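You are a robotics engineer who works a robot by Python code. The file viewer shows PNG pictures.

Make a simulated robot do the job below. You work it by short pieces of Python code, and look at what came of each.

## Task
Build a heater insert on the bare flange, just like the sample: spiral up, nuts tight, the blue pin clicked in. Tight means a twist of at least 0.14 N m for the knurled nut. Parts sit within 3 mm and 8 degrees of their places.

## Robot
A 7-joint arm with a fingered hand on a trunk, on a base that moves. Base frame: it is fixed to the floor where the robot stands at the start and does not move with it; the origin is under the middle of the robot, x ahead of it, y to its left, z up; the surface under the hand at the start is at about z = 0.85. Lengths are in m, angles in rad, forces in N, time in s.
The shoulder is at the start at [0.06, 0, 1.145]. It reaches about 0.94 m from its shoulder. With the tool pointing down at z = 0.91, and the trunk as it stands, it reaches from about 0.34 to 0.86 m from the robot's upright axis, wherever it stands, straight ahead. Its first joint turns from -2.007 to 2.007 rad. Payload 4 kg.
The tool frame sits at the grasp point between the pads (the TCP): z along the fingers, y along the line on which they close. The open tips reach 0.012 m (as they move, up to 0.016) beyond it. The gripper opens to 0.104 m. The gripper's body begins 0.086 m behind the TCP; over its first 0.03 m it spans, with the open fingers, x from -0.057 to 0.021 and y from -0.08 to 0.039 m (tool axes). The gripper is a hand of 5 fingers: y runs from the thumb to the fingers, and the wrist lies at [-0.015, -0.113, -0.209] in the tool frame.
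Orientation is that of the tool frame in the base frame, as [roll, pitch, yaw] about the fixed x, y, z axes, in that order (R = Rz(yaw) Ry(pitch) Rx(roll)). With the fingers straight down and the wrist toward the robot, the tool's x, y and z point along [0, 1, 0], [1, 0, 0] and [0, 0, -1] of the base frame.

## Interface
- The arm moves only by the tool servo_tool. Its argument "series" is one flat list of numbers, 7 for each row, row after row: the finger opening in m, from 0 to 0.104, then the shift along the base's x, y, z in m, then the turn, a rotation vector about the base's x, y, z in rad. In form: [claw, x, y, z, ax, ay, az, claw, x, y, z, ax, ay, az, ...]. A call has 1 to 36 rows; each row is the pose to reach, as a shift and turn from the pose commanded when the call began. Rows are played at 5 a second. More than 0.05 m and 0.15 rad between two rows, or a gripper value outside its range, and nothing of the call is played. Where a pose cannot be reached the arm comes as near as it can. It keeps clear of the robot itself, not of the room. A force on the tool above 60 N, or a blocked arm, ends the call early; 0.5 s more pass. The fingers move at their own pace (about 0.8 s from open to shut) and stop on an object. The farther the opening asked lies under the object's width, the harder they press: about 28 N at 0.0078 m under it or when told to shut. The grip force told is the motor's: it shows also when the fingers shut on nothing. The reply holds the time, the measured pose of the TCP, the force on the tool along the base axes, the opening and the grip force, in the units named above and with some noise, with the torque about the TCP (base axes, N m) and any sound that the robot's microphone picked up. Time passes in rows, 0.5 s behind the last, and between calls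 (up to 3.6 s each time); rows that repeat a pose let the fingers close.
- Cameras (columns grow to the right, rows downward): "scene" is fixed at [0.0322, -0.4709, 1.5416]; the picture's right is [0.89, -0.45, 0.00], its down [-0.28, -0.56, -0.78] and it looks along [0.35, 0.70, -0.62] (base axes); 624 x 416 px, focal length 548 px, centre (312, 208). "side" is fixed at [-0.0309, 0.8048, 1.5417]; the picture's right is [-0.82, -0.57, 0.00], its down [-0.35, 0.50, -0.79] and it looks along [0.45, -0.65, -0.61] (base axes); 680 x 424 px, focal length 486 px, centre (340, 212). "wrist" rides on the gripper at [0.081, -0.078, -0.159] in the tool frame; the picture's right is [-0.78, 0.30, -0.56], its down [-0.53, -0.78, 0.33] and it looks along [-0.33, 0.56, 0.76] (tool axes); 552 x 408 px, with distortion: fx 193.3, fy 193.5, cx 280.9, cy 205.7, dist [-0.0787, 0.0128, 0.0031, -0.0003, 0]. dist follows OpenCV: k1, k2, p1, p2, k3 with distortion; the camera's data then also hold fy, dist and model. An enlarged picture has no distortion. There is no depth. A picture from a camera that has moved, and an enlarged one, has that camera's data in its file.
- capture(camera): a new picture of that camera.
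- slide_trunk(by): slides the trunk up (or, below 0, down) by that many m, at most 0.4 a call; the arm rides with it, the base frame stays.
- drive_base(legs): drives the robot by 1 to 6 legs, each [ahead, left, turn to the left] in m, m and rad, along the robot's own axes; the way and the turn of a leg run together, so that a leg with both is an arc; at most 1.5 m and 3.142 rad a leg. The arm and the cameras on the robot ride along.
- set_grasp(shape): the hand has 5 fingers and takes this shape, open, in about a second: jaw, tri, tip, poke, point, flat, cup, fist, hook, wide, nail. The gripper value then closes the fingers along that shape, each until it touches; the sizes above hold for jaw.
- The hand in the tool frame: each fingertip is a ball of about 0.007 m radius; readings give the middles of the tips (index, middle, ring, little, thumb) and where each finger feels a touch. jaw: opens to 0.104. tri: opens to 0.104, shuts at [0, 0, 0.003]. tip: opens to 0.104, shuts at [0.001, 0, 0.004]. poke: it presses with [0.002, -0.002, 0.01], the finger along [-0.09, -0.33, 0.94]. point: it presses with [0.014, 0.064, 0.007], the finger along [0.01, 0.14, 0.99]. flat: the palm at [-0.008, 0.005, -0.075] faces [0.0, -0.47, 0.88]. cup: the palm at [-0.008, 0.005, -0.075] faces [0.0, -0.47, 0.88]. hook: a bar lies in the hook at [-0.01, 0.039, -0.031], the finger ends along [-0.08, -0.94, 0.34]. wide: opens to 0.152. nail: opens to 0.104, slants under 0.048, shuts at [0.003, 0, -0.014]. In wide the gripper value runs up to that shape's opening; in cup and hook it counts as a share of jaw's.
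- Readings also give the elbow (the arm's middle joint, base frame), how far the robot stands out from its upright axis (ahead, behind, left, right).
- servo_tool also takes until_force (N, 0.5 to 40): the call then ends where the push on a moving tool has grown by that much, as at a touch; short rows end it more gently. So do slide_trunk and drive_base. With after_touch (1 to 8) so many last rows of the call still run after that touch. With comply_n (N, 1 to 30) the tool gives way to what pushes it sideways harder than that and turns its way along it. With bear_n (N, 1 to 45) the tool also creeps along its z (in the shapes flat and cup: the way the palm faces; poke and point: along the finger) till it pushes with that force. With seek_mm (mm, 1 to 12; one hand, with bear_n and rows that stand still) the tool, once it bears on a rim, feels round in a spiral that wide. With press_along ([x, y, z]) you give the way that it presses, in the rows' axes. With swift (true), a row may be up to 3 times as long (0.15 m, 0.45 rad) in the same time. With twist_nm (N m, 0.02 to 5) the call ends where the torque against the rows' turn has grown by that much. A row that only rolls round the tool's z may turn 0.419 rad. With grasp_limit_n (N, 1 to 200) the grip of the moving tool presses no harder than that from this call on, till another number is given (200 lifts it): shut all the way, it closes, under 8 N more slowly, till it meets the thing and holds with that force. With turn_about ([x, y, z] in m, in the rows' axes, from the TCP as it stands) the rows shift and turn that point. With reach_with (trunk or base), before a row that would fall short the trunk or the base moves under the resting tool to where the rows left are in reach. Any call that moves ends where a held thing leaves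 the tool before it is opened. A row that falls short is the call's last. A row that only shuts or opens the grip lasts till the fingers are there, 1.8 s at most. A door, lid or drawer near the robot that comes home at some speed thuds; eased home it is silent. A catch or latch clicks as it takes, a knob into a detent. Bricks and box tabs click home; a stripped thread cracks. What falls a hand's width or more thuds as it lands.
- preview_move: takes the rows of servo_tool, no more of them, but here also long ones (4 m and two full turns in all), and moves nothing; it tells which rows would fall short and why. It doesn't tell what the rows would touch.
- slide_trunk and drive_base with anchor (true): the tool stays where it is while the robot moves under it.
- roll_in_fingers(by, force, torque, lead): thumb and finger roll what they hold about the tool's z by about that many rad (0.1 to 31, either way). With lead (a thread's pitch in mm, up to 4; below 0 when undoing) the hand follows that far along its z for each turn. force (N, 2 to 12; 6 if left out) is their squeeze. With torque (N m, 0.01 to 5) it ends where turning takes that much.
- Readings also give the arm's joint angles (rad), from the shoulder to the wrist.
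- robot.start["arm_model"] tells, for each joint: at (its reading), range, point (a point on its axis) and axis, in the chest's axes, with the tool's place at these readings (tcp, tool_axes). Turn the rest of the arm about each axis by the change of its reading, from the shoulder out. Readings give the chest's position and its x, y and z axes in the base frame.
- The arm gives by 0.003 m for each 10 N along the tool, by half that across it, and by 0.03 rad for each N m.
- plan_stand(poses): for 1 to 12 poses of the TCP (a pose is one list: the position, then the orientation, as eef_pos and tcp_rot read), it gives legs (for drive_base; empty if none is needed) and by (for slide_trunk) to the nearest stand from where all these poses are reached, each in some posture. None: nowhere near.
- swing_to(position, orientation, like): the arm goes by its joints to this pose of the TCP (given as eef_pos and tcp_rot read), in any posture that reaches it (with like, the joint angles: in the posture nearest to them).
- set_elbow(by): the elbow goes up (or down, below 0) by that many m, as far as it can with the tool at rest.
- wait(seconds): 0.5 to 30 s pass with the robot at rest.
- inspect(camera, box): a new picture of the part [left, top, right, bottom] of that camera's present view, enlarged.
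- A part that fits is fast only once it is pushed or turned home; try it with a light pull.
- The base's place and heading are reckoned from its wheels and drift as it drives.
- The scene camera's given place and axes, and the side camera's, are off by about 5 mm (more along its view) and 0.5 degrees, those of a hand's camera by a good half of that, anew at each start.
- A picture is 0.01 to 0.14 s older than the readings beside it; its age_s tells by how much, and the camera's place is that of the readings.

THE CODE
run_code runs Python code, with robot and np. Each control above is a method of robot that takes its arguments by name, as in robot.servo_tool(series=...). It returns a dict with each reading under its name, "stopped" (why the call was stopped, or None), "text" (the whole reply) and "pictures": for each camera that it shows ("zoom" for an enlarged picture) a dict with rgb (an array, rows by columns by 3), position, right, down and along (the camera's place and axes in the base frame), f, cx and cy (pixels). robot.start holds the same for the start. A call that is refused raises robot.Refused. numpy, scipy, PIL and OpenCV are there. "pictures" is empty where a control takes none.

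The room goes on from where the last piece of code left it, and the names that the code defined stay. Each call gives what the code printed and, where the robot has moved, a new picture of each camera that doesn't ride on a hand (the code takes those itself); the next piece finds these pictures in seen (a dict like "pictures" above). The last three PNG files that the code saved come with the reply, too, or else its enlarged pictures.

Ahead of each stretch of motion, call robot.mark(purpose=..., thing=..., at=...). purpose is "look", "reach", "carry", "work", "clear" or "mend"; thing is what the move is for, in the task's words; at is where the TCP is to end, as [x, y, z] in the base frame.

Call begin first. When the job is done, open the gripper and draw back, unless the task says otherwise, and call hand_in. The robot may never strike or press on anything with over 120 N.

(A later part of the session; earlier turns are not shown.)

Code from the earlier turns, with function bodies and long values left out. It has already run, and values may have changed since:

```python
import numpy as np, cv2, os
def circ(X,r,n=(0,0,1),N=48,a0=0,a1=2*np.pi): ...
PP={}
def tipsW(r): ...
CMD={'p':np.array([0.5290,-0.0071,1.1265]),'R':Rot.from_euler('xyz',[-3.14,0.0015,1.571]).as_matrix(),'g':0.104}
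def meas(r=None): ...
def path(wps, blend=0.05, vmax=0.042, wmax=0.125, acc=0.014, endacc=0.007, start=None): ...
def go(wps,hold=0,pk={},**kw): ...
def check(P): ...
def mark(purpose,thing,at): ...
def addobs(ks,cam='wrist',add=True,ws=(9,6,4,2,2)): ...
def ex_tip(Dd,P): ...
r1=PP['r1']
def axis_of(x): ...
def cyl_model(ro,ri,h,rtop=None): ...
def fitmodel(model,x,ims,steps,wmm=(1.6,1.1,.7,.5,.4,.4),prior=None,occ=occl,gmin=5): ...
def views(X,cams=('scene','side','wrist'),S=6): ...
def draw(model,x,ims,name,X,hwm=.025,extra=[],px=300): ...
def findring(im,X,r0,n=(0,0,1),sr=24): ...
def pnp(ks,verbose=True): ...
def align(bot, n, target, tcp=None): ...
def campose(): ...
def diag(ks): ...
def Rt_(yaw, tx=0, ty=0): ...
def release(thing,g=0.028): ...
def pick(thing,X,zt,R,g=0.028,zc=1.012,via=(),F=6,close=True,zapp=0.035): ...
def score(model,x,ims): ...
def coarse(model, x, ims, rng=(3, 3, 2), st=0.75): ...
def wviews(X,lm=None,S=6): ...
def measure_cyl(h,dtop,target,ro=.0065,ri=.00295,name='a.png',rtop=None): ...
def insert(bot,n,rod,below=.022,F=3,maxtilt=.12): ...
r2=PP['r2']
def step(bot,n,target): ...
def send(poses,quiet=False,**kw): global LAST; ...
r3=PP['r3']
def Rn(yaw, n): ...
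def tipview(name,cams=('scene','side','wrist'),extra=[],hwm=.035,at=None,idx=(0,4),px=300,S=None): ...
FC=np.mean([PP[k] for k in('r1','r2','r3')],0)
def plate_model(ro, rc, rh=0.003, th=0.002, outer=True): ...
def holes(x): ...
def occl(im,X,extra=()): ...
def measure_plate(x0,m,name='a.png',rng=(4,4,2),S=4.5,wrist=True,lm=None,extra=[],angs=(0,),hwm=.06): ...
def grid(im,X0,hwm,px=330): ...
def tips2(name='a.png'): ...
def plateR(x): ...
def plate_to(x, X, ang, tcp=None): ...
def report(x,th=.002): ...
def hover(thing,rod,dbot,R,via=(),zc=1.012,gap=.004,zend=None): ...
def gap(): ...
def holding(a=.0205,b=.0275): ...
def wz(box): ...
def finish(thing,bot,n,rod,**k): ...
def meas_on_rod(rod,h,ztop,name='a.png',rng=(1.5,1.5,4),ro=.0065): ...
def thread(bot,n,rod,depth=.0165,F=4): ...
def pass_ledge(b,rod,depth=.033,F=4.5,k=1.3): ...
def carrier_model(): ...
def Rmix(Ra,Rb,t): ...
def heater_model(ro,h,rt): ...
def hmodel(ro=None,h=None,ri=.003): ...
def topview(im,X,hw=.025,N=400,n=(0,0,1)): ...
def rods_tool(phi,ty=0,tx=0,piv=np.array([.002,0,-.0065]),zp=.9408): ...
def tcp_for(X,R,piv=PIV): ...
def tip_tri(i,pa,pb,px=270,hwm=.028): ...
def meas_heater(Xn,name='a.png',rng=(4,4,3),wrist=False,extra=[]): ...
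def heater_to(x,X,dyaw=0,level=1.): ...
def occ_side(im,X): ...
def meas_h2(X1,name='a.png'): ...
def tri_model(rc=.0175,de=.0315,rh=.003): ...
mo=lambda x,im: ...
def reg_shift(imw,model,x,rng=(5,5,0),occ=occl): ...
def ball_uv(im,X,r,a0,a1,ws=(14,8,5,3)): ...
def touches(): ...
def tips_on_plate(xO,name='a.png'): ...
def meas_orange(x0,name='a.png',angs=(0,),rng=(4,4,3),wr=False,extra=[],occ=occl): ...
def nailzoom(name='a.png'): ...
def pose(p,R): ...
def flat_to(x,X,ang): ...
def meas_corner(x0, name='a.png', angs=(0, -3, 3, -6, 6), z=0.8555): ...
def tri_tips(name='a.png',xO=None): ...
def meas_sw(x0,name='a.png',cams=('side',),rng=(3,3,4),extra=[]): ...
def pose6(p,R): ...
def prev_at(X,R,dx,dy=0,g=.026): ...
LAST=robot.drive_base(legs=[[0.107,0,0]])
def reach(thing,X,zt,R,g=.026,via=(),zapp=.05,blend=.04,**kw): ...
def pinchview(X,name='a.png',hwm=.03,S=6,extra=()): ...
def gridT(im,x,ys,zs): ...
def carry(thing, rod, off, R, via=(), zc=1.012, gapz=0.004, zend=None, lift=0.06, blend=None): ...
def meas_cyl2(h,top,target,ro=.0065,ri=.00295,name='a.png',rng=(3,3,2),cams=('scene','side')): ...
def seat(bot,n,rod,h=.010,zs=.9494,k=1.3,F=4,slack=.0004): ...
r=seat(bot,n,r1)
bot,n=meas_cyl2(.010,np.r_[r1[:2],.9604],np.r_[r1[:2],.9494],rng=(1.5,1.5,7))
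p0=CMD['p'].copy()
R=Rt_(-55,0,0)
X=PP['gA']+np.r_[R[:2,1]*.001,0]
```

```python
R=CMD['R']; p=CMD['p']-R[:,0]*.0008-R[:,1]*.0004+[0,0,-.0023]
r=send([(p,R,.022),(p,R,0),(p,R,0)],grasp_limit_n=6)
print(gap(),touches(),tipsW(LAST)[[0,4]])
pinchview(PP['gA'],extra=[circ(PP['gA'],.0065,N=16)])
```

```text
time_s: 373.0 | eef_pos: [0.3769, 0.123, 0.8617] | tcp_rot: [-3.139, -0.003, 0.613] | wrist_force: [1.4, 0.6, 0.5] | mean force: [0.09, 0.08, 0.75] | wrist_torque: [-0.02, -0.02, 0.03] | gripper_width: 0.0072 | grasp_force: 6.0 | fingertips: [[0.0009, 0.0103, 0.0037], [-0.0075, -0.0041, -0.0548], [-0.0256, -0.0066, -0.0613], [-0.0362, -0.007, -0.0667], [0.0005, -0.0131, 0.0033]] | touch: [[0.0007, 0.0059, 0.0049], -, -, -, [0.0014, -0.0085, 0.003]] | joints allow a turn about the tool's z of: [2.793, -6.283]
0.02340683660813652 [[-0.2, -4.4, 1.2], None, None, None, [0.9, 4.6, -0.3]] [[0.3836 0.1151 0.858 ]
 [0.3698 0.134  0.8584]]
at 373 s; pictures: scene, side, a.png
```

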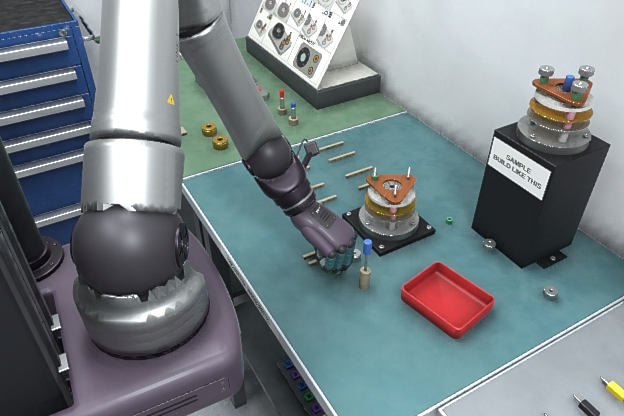

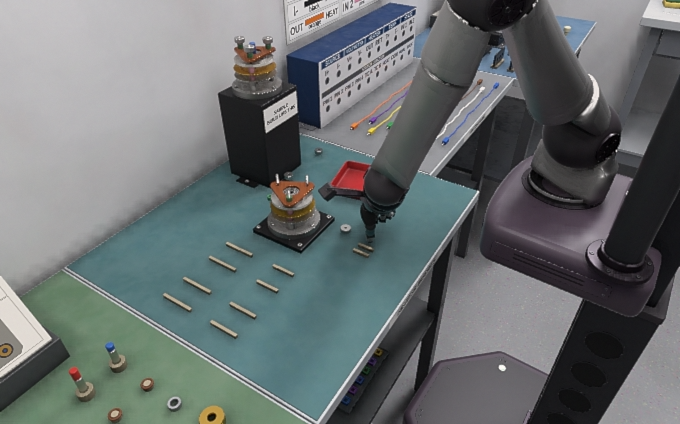

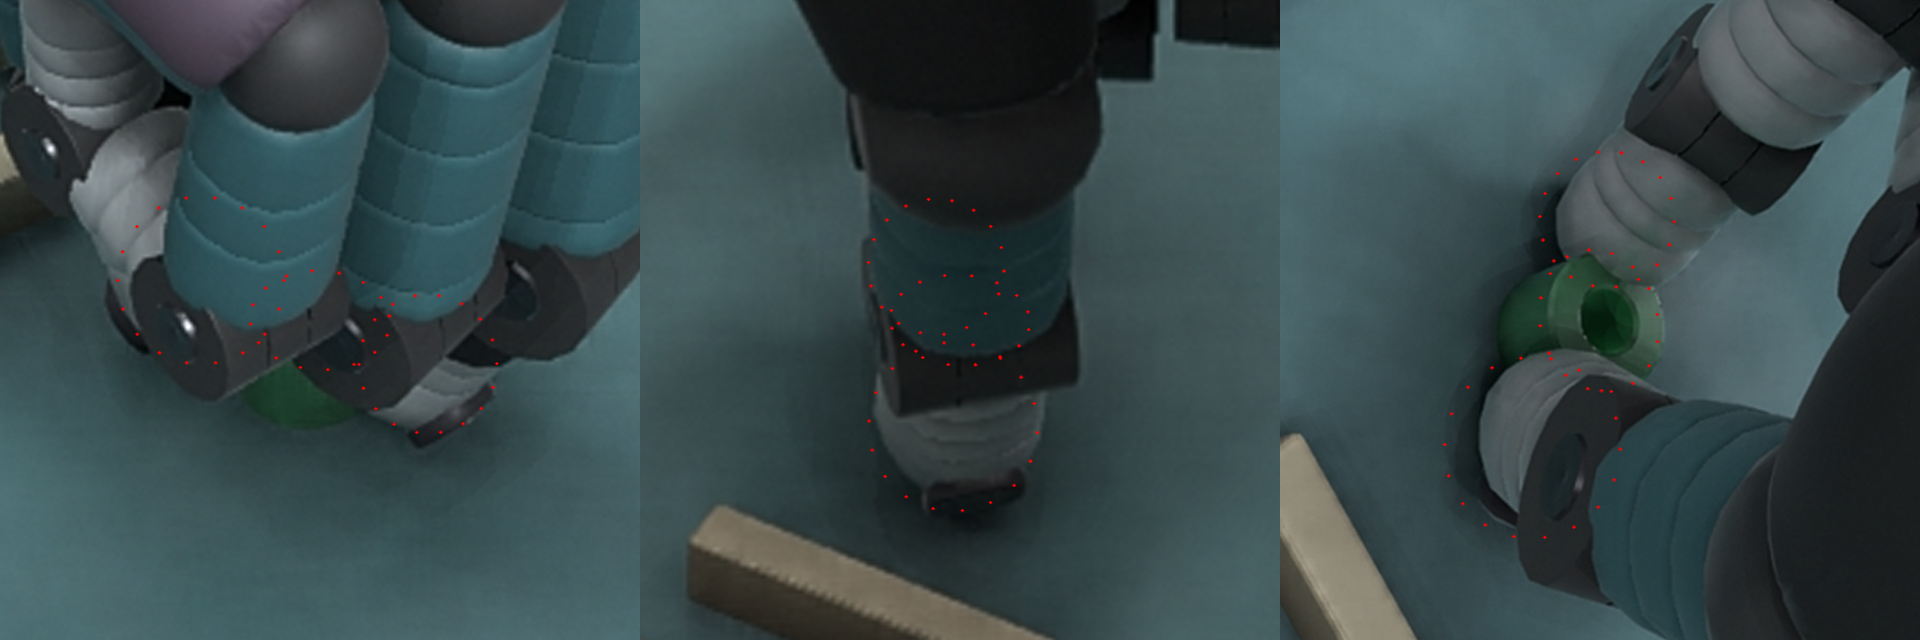

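```python
LM=['nA','gC','nC','nB']
off=np.array([.0004,-.0014,.0122])
carry('green spacer',r3+[-.0005,.0003,0],off,Rt_(0,-2,0),lift=.14,blend=[.05,.012])
pt,Rt=meas(); print(gap(),touches())
bot,n=meas_cyl2(.010,pt+Rt@off+[0,0,.010],r3)
```

```text
time_s: 376.4 | eef_pos: [0.5177, 0.1534, 0.9936] | tcp_rot: [3.112, -0.003, 1.575] | wrist_force: [0.5, 0.1, 0.3] | wrist_torque: [0.01, 0.01, 0.01] | gripper_width: 0.0072 | grasp_force: 6.0 | fingertips: [[0.0009, 0.0103, 0.0037], [-0.0081, -0.0016, -0.0591], [-0.0249, -0.0049, -0.0653], [-0.037, -0.0055, -0.0698], [0.0005, -0.0131, 0.0033]] | touch: [[0.0009, 0.0048, 0.0042], -, -, -, [0.001, -0.0073, 0.0034]] | joints allow a turn about the tool's z of: [3.142, -0.349]
0.02340683660813652 [[0.0, -5.5, 0.5], None, None, None, [0.5, 5.8, 0.1]]
bottom-target mm [-0.69  0.77  4.7 ] tilt deg [0.5 0.2] {'med': 0.085, 'n': 120, 'sd': array([ 0.07,  0.05,  0.05, 13.78,  9.17])}
at 376 s; pictures: scene, side, a.png
```

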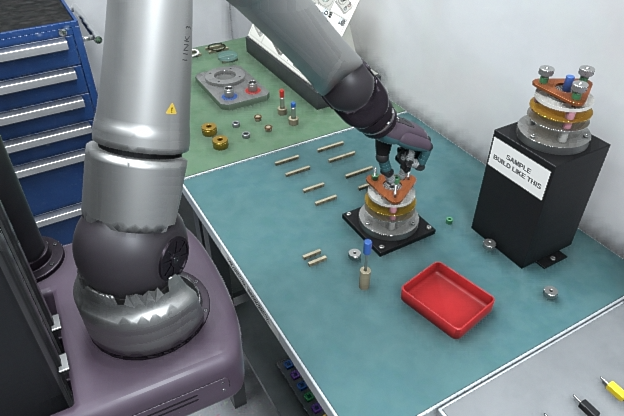

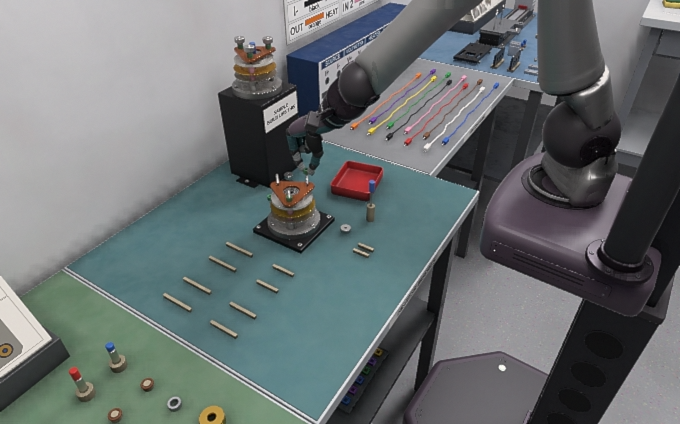

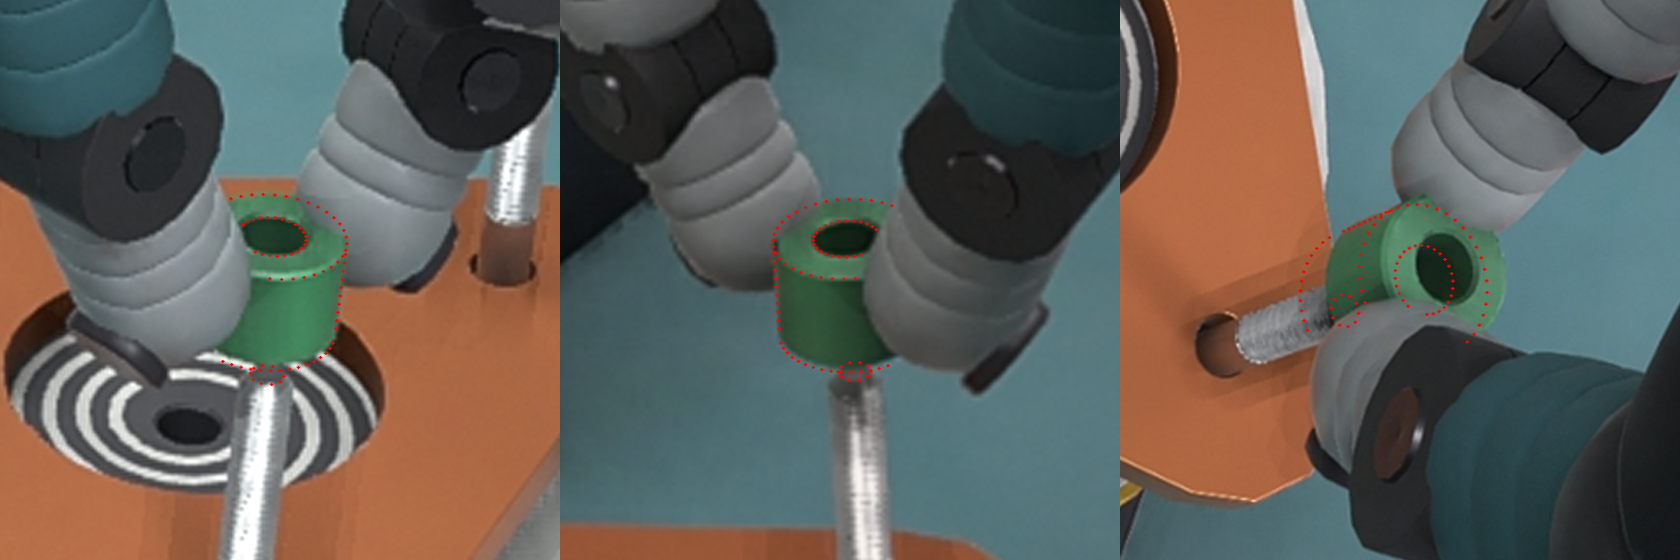

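```python
r=thread(bot+[0,.0004,0],np.array([0,0,1.]),r3,depth=.0165,F=4); print(r['stopped'])
bot,n=meas_cyl2(.010,np.r_[r3[:2],r3[2]-.0165+.010],r3,rng=(1.5,1.5,3))
```

```text
time_s: 378.2 | eef_pos: [0.518, 0.1523, 0.9721] | tcp_rot: [3.112, -0.002, 1.573] | wrist_force: [0.3, 1.4, -0.5] | wrist_torque: [-0.01, -0.01, -0.02] | gripper_width: 0.0072 | grasp_force: 6.3 | fingertips: [[0.0009, 0.0103, 0.0037], [-0.0081, -0.0016, -0.0591], [-0.0249, -0.0049, -0.0653], [-0.037, -0.0055, -0.0698], [0.0005, -0.0131, 0.0033]] | touch: [[0.0001, 0.0044, 0.0036], -, -, -, [0.0009, -0.0067, 0.0022]] | joints allow a turn about the tool's z of: [3.142, -6.283]
None
bottom-target mm [ -0.16   0.51 -16.59] tilt deg [-0.9  2.5] {'med': 0.147, 'n': 106, 'sd': array([ 0.09,  0.05,  0.06, 14.95, 10.28])}
at 378 s; pictures: scene, side, a.png
```

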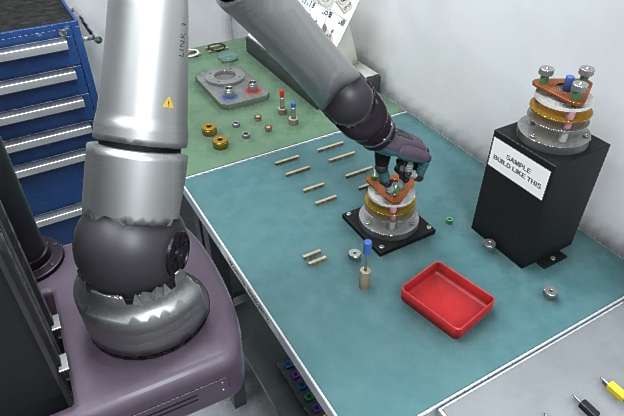

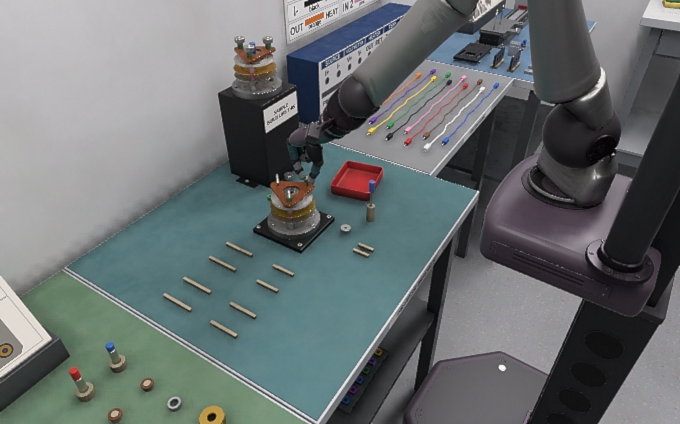

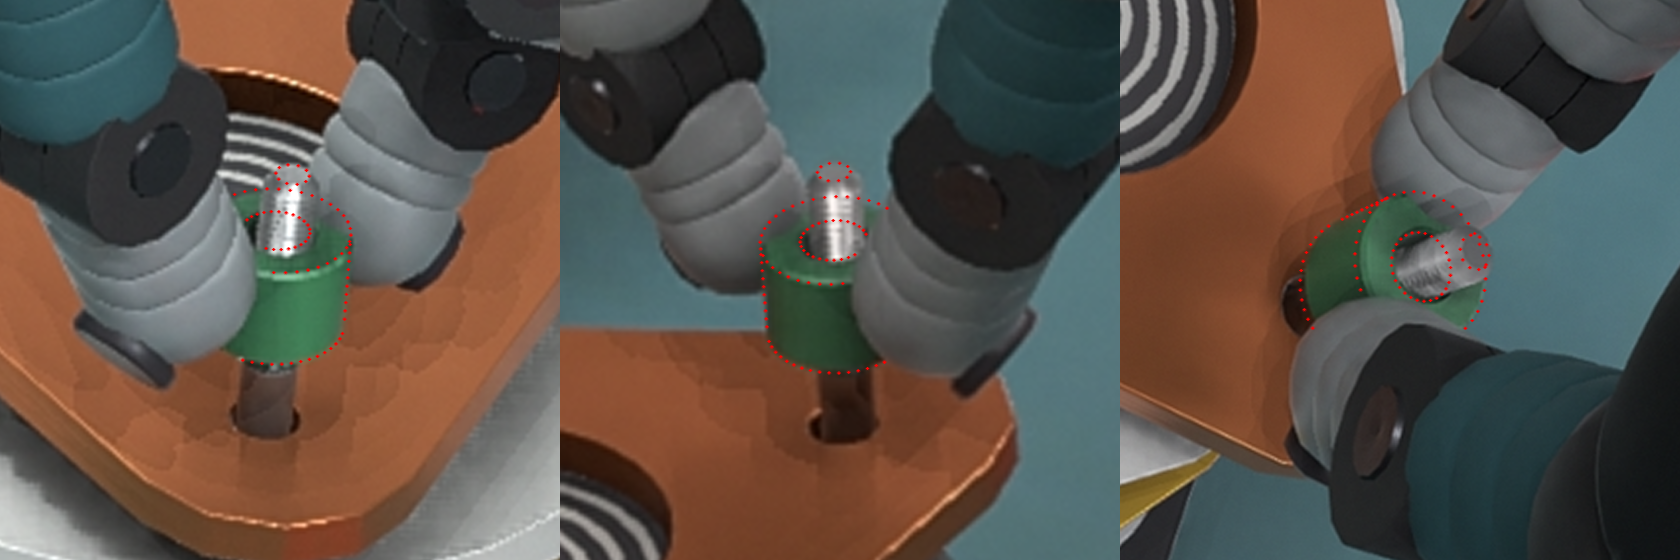

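```python
r=seat(bot,n,r3,k=1.2); print(r['stopped'])
bot,n=meas_cyl2(.010,np.r_[r3[:2],.9604],np.r_[r3[:2],.9494],rng=(1.5,1.5,7))
```

```text
time_s: 379.9 | eef_pos: [0.5173, 0.1521, 0.9619] | tcp_rot: [3.112, -0.002, 1.573] | wrist_force: [-2.2, 0.1, 2.2] | wrist_torque: [0.0, 0.04, -0.04] | gripper_width: 0.0072 | grasp_force: 5.7 | fingertips: [[0.0003, 0.009, 0.0039], [-0.0081, -0.0016, -0.0591], [-0.0249, -0.0049, -0.0653], [-0.037, -0.0055, -0.0698], [0.0005, -0.0131, 0.0033]] | touch: [[0.0001, 0.0052, 0.0035], -, -, -, [0.0014, -0.0087, 0.0052]] | joints allow a turn about the tool's z of: [3.316, -6.283]
None
bottom-target mm [ 0.48 -0.03  0.75] tilt deg [1.4 0.1] {'med': 0.135, 'n': 118, 'sd': array([ 0.07,  0.05,  0.06, 14.27,  9.92])}
at 380 s; pictures: scene, side, a.png
```

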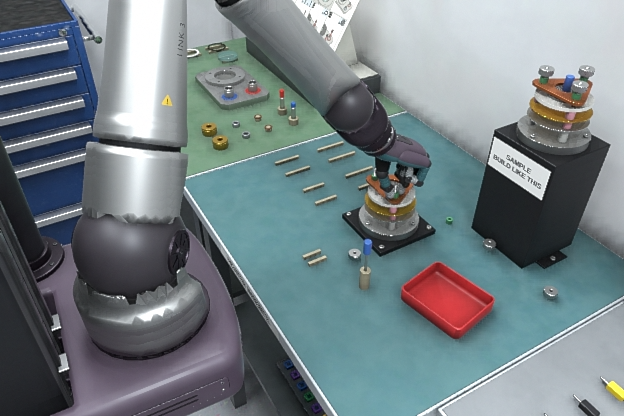

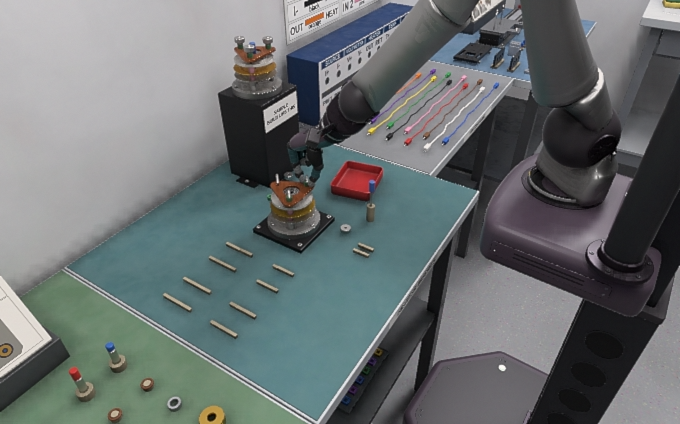

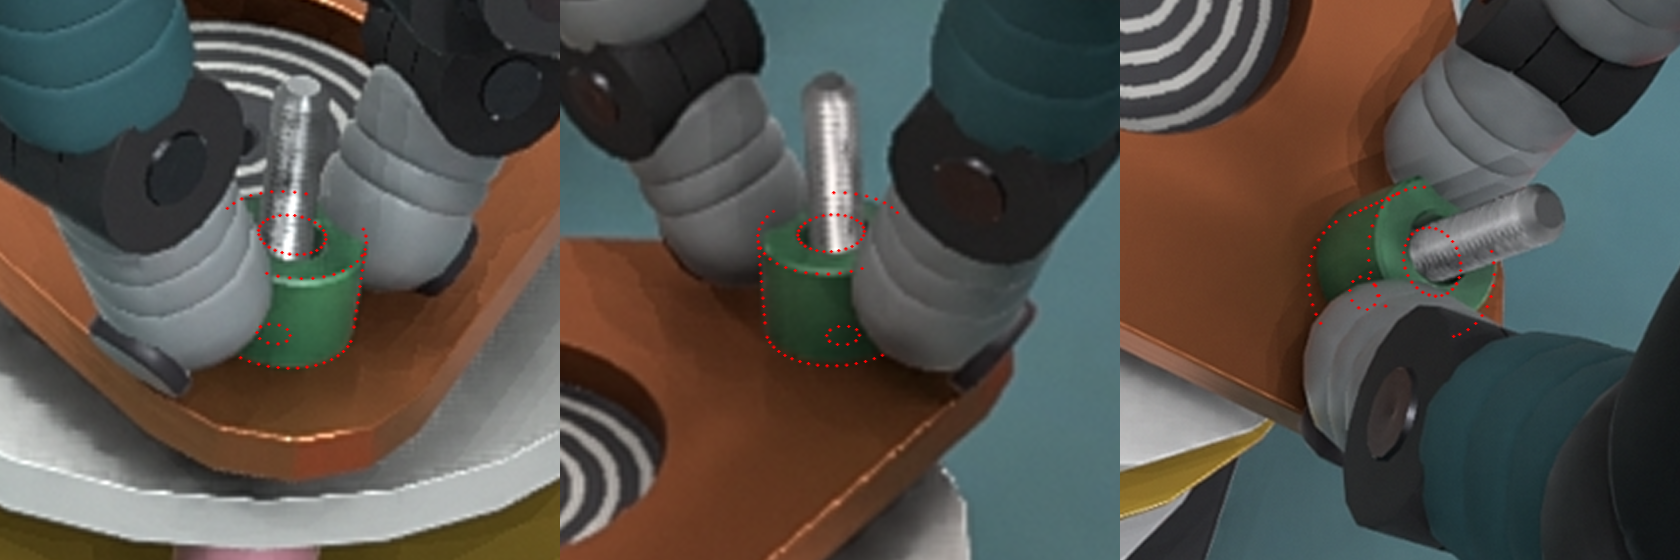

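```python
def chain(L,st=.004):
    out=[]
    for a,b in zip(L[:-1],L[1:]):
        a,b=np.array(a),np.array(b); n=max(2,int(np.linalg.norm((b-a)[:3])/st)+1); out.append(np.linspace(a,b,n))
    return np.vstack(out)
def boxpts(lo,hi,r,st=.008):
    ax=[np.linspace(l+r,h-r,max(2,int((h-l-2*r)/st)+2)) for l,h in zip(lo,hi)]
    G=np.stack(np.meshgrid(*ax,indexing='ij'),-1).reshape(-1,3); return np.c_[G,np.full(len(G),r)]
def handpts(g):
    o=max(g,.008)/2
    parts=dict(index=chain([(.001,.007+o,.004,.0075),(.003,.016+o*.9,-.012,.009),(.007,.03+o*.45,-.037,.0095),(.012,.029,-.08,.012)]),
      thumb=chain([(0,-.008-o,.003,.009),(0,-.015-o*.9,-.016,.011),(0,-.023-o*.5,-.045,.012),(0,-.025,-.09,.018)]),
      curled=boxpts((-.058,-.016,-.08),(-.002,.041,-.024),.008),
      palm=boxpts((-.058,-.06,-.129),(.024,.039,-.075),.012),
      wrist=chain([(-.015,-.045,-.125,.036),(-.015,-.08,-.165,.042),(-.015,-.113,-.209,.047)],.01),
      cam=chain([(.02,-.07,-.16,.012),(.07,-.09,-.18,.012),(.086,-.086,-.17,.026)],.01))
    return parts
PED0=np.array([.672,.105]); PEDu=np.array([.007,-.128]); PEDl=np.linalg.norm(PEDu); PEDu/=PEDl; PEDv=np.array([-PEDu[1],PEDu[0]])
def d_box(P,o,u,v,lu,lv,zt):
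    a=(P[:,:2]-o)@u; b=(P[:,:2]-o)@v
    q=np.c_[np.maximum(-a,a-lu),np.maximum(-b,b-lv),P[:,2]-zt]
    return np.linalg.norm(np.maximum(q,0),axis=1)+np.minimum(q.max(1),0)
def d_cyl(P,c,r,zt):
    q=np.c_[np.linalg.norm(P[:,:2]-np.array(c[:2]),axis=1)-r,P[:,2]-zt]
    return np.linalg.norm(np.maximum(q,0),axis=1)+np.minimum(q.max(1),0)
OBS=dict(ped=lambda P:d_box(P,PED0,PEDu,PEDv,PEDl,.13,1.069),sample=lambda P:d_cyl(P,(.739,.045),.056,1.185),
   stack=lambda P:np.minimum(d_cyl(P,FC,.049,.9494),d_cyl(P,FC,.056,.8765)),
   rods=lambda P:np.min([d_cyl(P,q,.003,.9766) for q in(r1,r2,r3)],0),
   pin=lambda P:np.minimum(d_cyl(P,(.408,.069),.0065,.953),d_cyl(P,(.408,.069),.011,.89)),
   tray=lambda P:d_box(P,np.array([.446,-.095]),np.array([1.,0]),np.array([0,1.]),.116,.132,.878),
   wall=lambda P:.85-P[:,0])
def clearance(P,obs=None,lim=.025,skip=()):
    best={}
    for i,(p,R,g) in enumerate(P):
        for k,Q in handpts(g).items():
            W=p+Q[:,:3]@R.T
            for o in (obs or OBS):
                if (k,o) in skip: continue
                d=(OBS[o](W)-Q[:,3]).min()
                if d<best.get((k,o),(lim,0))[0]: best[(k,o)]=(d,i)
    return {k:(round(v[0]*1000,1),v[1]) for k,v in best.items()}
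p0=CMD['p'].copy(); R=Rt_(-110,0,0); X=PP['gC']+np.r_[R[:2,1]*.001,0]
via=[(np.r_[p0[:2],1.012],None,.026),(np.array([.60,.155,1.012]),Rt_(-100),.025)]
P=path(via+[(np.r_[X[:2],.99],R,.025),(np.r_[X[:2],.8655],R,.025)],blend=[.018,.03,.02],start=(p0,CMD['R'],.026))
print(len(P),clearance(P)); print(check(P))
```

```text
24 {('index', 'stack'): (np.float64(10.2), 0), ('index', 'rods'): (np.float64(11.1), 0), ('thumb', 'stack'): (np.float64(8.3), 0), ('thumb', 'rods'): (np.float64(7.6), 0), ('curled', 'rods'): (np.float64(19.3), 0), ('index', 'ped'): (np.float64(14.5), 18), ('palm', 'ped'): (np.float64(13.5), 18), ('curled', 'stack'): (np.float64(14.1), 20), ('palm', 'stack'): (np.float64(14.4), 23)}
every row is in reach
at 380 s; pictures: scene, side
```

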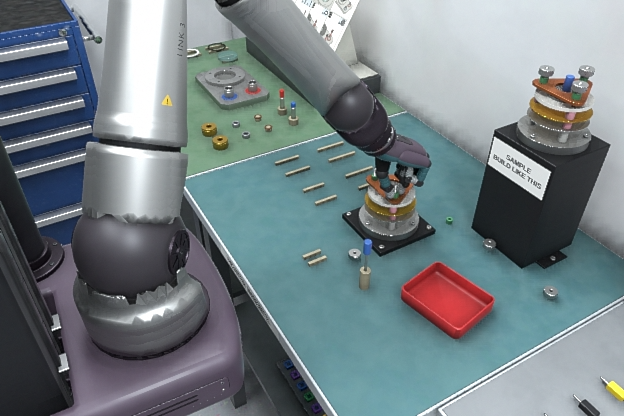

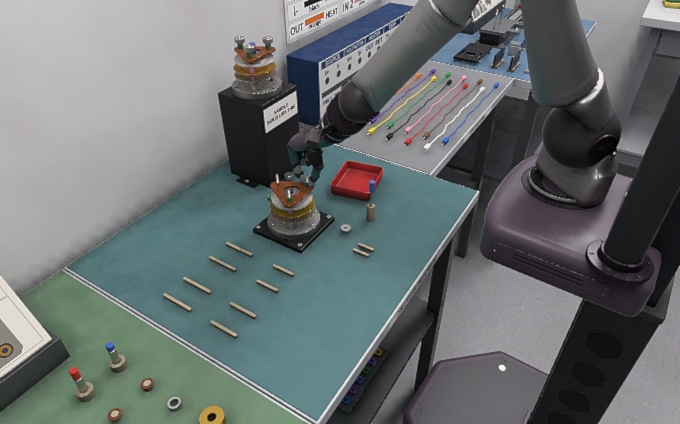

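```python
release('green spacer',.026)
P=path(via+[(np.r_[X[:2],.99],R,.025),(np.r_[X[:2],.8655],R,.025)],blend=[.018,.03,.02],vmax=.034,wmax=.115)
print(clearance(P))
mark('reach','green spacer',np.r_[X[:2],.8625]); r=send(P); print(r['stopped'],r['joint_angles'] if 'joint_angles' in r else '')
pinchview(PP['gC'],extra=[circ(PP['gC'],.0065,N=16)]); print(tipsW(LAST)[[0,4]],touches())
```

```text
time_s: 381.3 | eef_pos: [0.5176, 0.1519, 0.9614] | tcp_rot: [3.112, -0.002, 1.573] | wrist_force: [-0.8, 0.2, 0.4] | mean force: [-0.56, 0.05, 0.75] | wrist_torque: [0.01, 0.04, 0.0] | gripper_width: 0.0274 | grasp_force: 0.1 | fingertips: [[0.0004, 0.0208, 0.0037], [-0.0088, -0.0036, -0.0491], [-0.0257, -0.008, -0.0571], [-0.0367, -0.0081, -0.0632], [-0.0002, -0.0209, 0.0034]] | joints allow a turn about the tool's z of: [3.316, -6.283]
{('index', 'stack'): (np.float64(10.4), 0), ('index', 'rods'): (np.float64(11.1), 0), ('thumb', 'stack'): (np.float64(8.5), 0), ('thumb', 'rods'): (np.float64(7.6), 0), ('curled', 'rods'): (np.float64(19.5), 0), ('index', 'ped'): (np.float64(14.5), 19), ('palm', 'ped'): (np.float64(13.5), 19), ('curled', 'stack'): (np.float64(14.1), 21), ('palm', 'stack'): (np.float64(14.4), 24)}
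time_s: 386.8 | eef_pos: [0.644, 0.1388, 0.8667] | tcp_rot: [-3.138, -0.004, -0.353] | wrist_force: [-0.7, 0.6, 1.2] | wrist_torque: [-0.02, 0.0, 0.0] | gripper_width: 0.0254 | grasp_force: 0.0 | fingertips: [[0.0004, 0.0204, 0.0041], [-0.0095, -0.0045, -0.0469], [-0.0252, -0.0065, -0.0562], [-0.0356, -0.0081, -0.0617], [0.0, -0.0195, 0.0029]] | joints allow a turn about the tool's z of: [0.349, -2.269]
None 
[[0.6373 0.1195 0.8625]
 [0.6508 0.1571 0.8639]] None
at 387 s; pictures: scene, side, a.png
```

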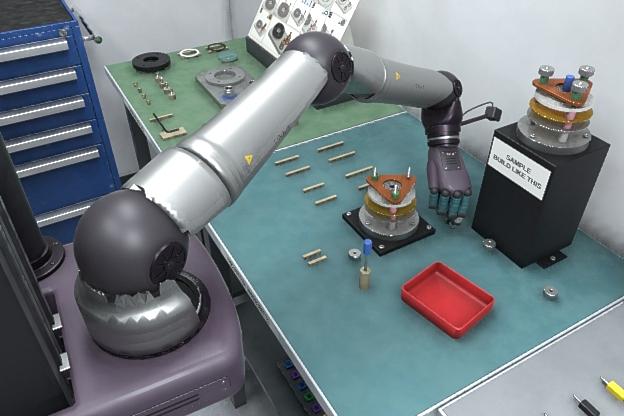

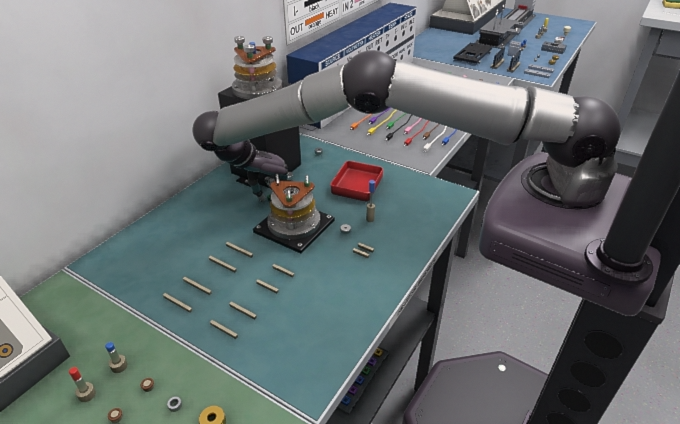

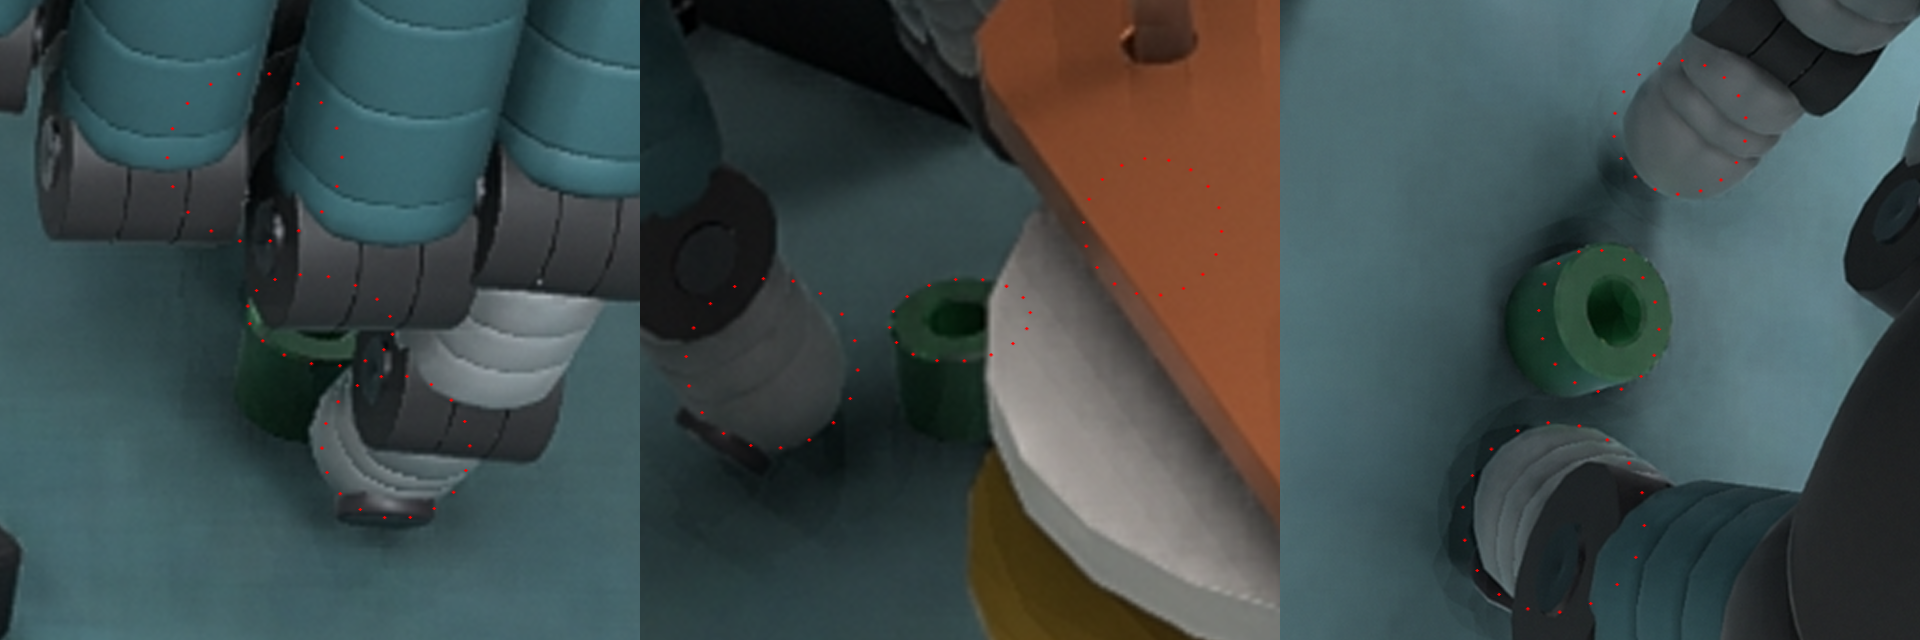

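```python
R=CMD['R']; p=CMD['p']+R[:,1]*.0004+[0,0,-.0039]
r=send([(p+[0,0,.001],R,.023),(p,R,.021),(p,R,0),(p,R,0)],grasp_limit_n=6)
print(gap(),touches(),tipsW(LAST)[[0,4]])
pinchview(PP['gC'],extra=[circ(PP['gC'],.0065,N=16)])
```

```text
time_s: 388.9 | eef_pos: [0.6446, 0.1382, 0.8633] | tcp_rot: [-3.14, -0.004, -0.353] | wrist_force: [-0.5, 0.6, 3.2] | mean force: [-0.34, -0.55, 2.77] | wrist_torque: [-0.02, 0.02, 0.0] | gripper_width: 0.0069 | grasp_force: 5.6 | fingertips: [[0.0011, 0.0103, 0.0042], [-0.0082, -0.0043, -0.0543], [-0.025, -0.0073, -0.0627], [-0.0351, -0.0082, -0.0687], [-0.0006, -0.0104, 0.0025]] | touch: [[0.0022, 0.0089, 0.0069], -, -, -, [0.001, -0.0057, 0.0032]] | joints allow a turn about the tool's z of: [0.349, -2.269]
0.020839145855816643 [[1.1, -1.4, 2.7], None, None, None, [1.6, 4.7, 0.7]] [[0.6421 0.1282 0.8591]
 [0.6476 0.1482 0.8608]]
at 389 s; pictures: scene, side, a.png
```

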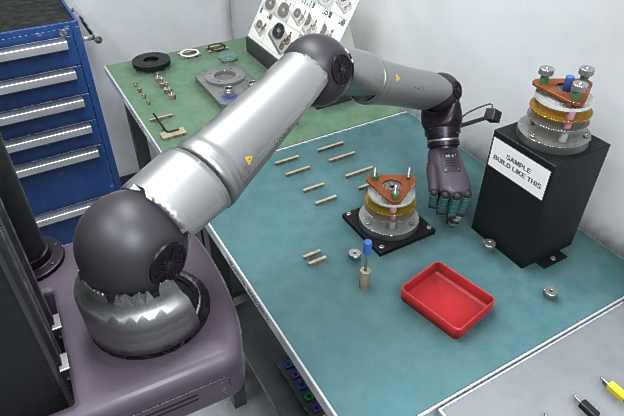

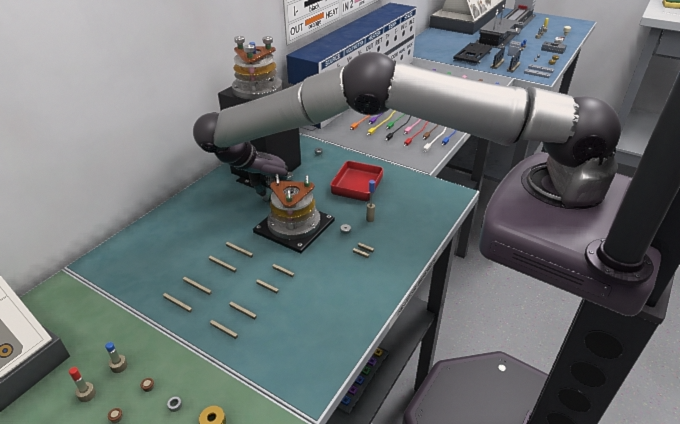

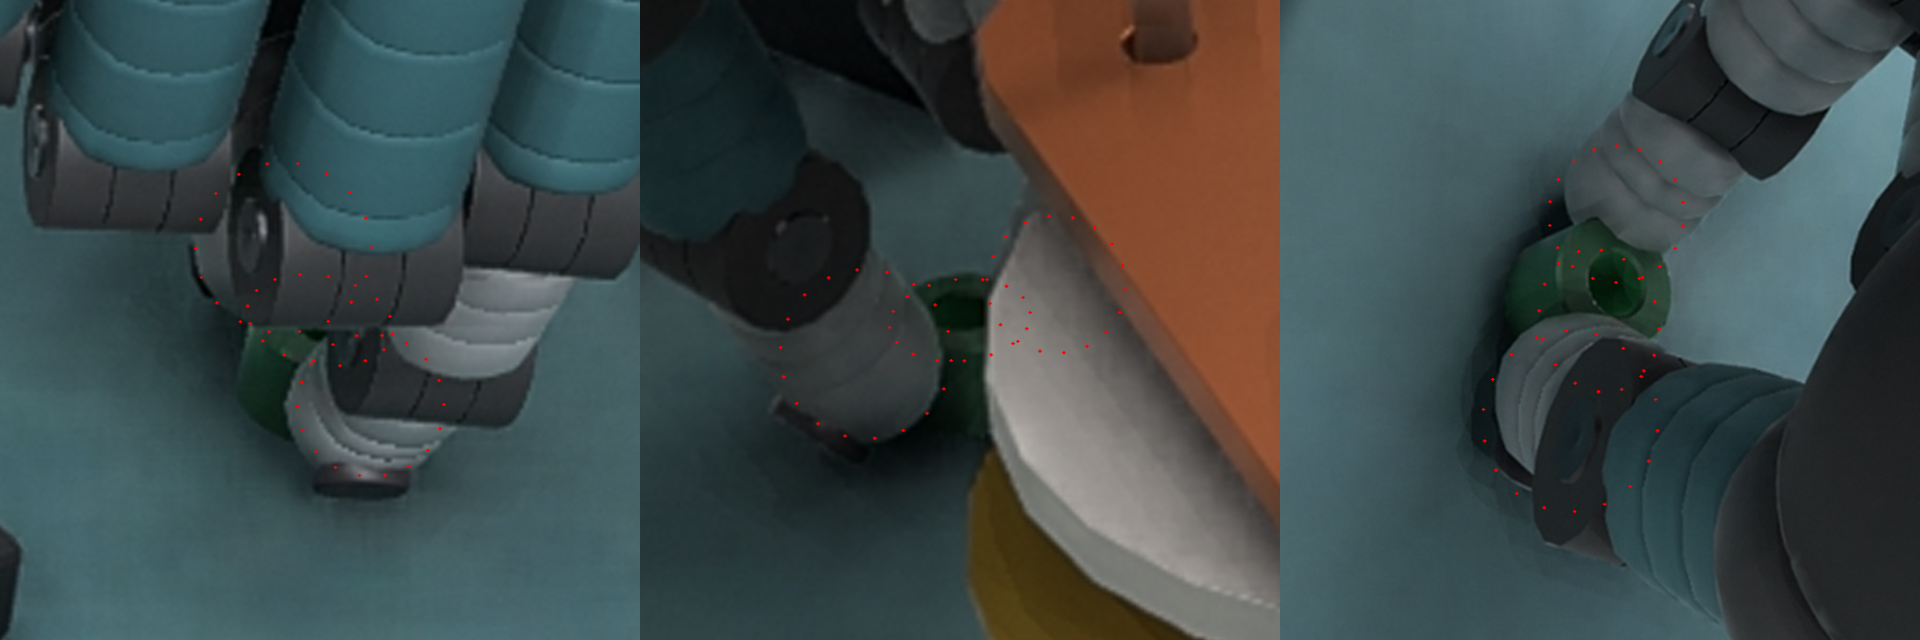

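```python
LM=['nA','nC','nB']
off=np.array([.0004,-.0008,.0124]); R=Rt_(0,-1.5,0); p0=CMD['p'].copy()
tgt=np.r_[r2[:2]+[0,-.0005],r2[2]+.004]-R@off
P=path([(np.r_[p0[:2],1.005],None,0),(np.array([.60,.17,1.012]),Rt_(-85),0),(np.r_[tgt[:2],1.01],R,0),(tgt,R,0)],blend=[.02,.03,.012],vmax=.036,wmax=.12)
print(len(P),clearance(P),check(P))
mark('carry','green spacer',np.r_[r2[:2],.9615]); r=send(P+[P[-1]]); print(r['stopped'])
pt,Rt=meas(); print(gap(),touches())
bot,n=meas_cyl2(.010,pt+Rt@off+[0,0,.010],r2)
```

```text
24 {('index', 'ped'): (np.float64(14.7), 0), ('curled', 'stack'): (np.float64(14.1), 0), ('palm', 'ped'): (np.float64(13.4), 0), ('palm', 'stack'): (np.float64(15.4), 0), ('thumb', 'rods'): (np.float64(6.6), 23), ('index', 'rods'): (np.float64(7.8), 23)} every row is in reach
time_s: 394.5 | eef_pos: [0.5696, 0.1873, 0.9936] | tcp_rot: [3.117, -0.004, 1.568] | wrist_force: [0.6, 0.0, -1.4] | wrist_torque: [0.01, -0.01, 0.04] | gripper_width: 0.0063 | grasp_force: 6.5 | fingertips: [[0.0011, 0.0103, 0.0042], [-0.0091, -0.0035, -0.0598], [-0.0252, -0.005, -0.0653], [-0.0374, -0.0061, -0.0703], [0.0016, -0.0111, 0.0035]] | touch: [[0.0012, 0.0061, 0.0035], -, -, -, [0.0016, -0.0062, 0.0026]] | joints allow a turn about the tool's z of: [2.793, -3.665]
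None
0.02141728274081472 [[0.1, -4.2, -0.7], None, None, None, [0.0, 4.9, -0.9]]
bottom-target mm [0.59 1.35 4.45] tilt deg [ 1.9 -0.1] {'med': 0.127, 'n': 113, 'sd': array([ 0.08,  0.06,  0.05, 15.66,  9.6 ])}
at 394 s; pictures: scene, side, a.png
```

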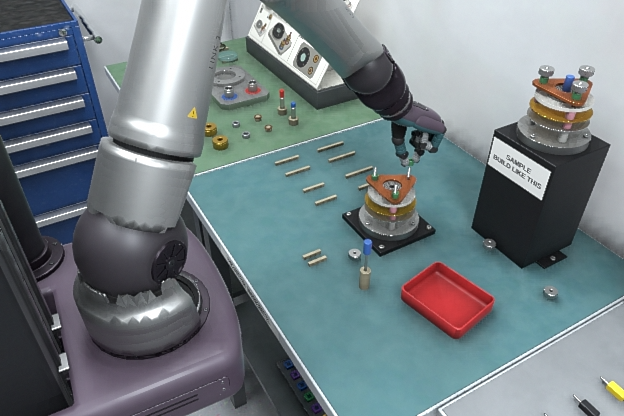

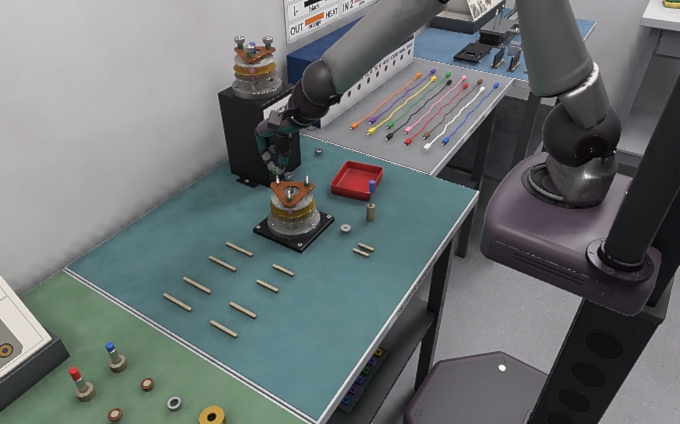

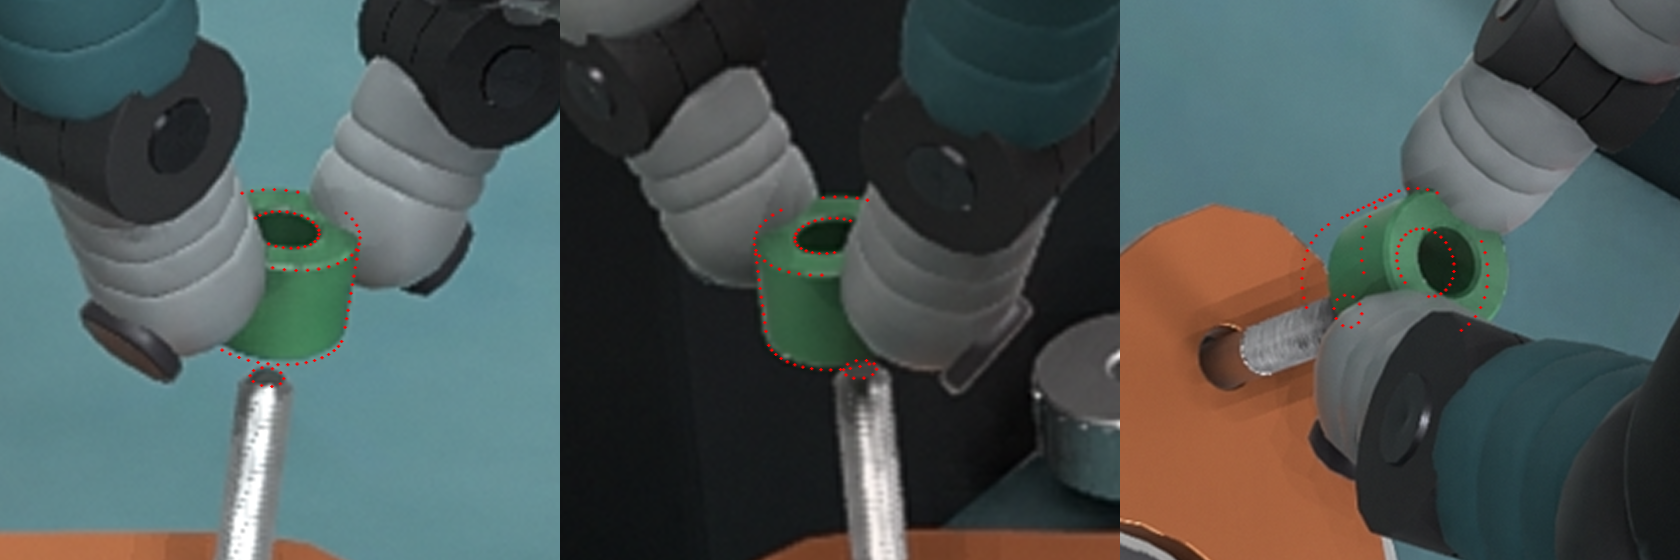

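```python
r=thread(bot+[0.0001,.0006,0],np.array([0,0,1.]),r2,depth=.0165,F=4); print(r['stopped'])
bot,n=meas_cyl2(.010,np.r_[r2[:2],r2[2]-.0165+.010],r2,rng=(1.5,1.5,3))
```

```text
time_s: 396.4 | eef_pos: [0.5697, 0.1837, 0.9708] | tcp_rot: [3.117, -0.004, 1.568] | wrist_force: [0.8, -0.2, -0.4] | wrist_torque: [-0.04, 0.01, 0.02] | gripper_width: 0.0067 | grasp_force: 5.5 | fingertips: [[0.0011, 0.0103, 0.0042], [-0.0091, -0.0035, -0.0598], [-0.0252, -0.005, -0.0653], [-0.0374, -0.0061, -0.0703], [-0.0004, -0.0117, 0.0031]] | touch: [[0.0012, 0.006, 0.0045], -, -, -, [0.0015, -0.0061, 0.003]] | joints allow a turn about the tool's z of: [2.793, -3.665]
None
bottom-target mm [  0.52  -0.68 -16.44] tilt deg [-0.4  2. ] {'med': 0.136, 'n': 108, 'sd': array([ 0.09,  0.06,  0.06, 15.62, 10.04])}
at 396 s; pictures: scene, side, a.png
```

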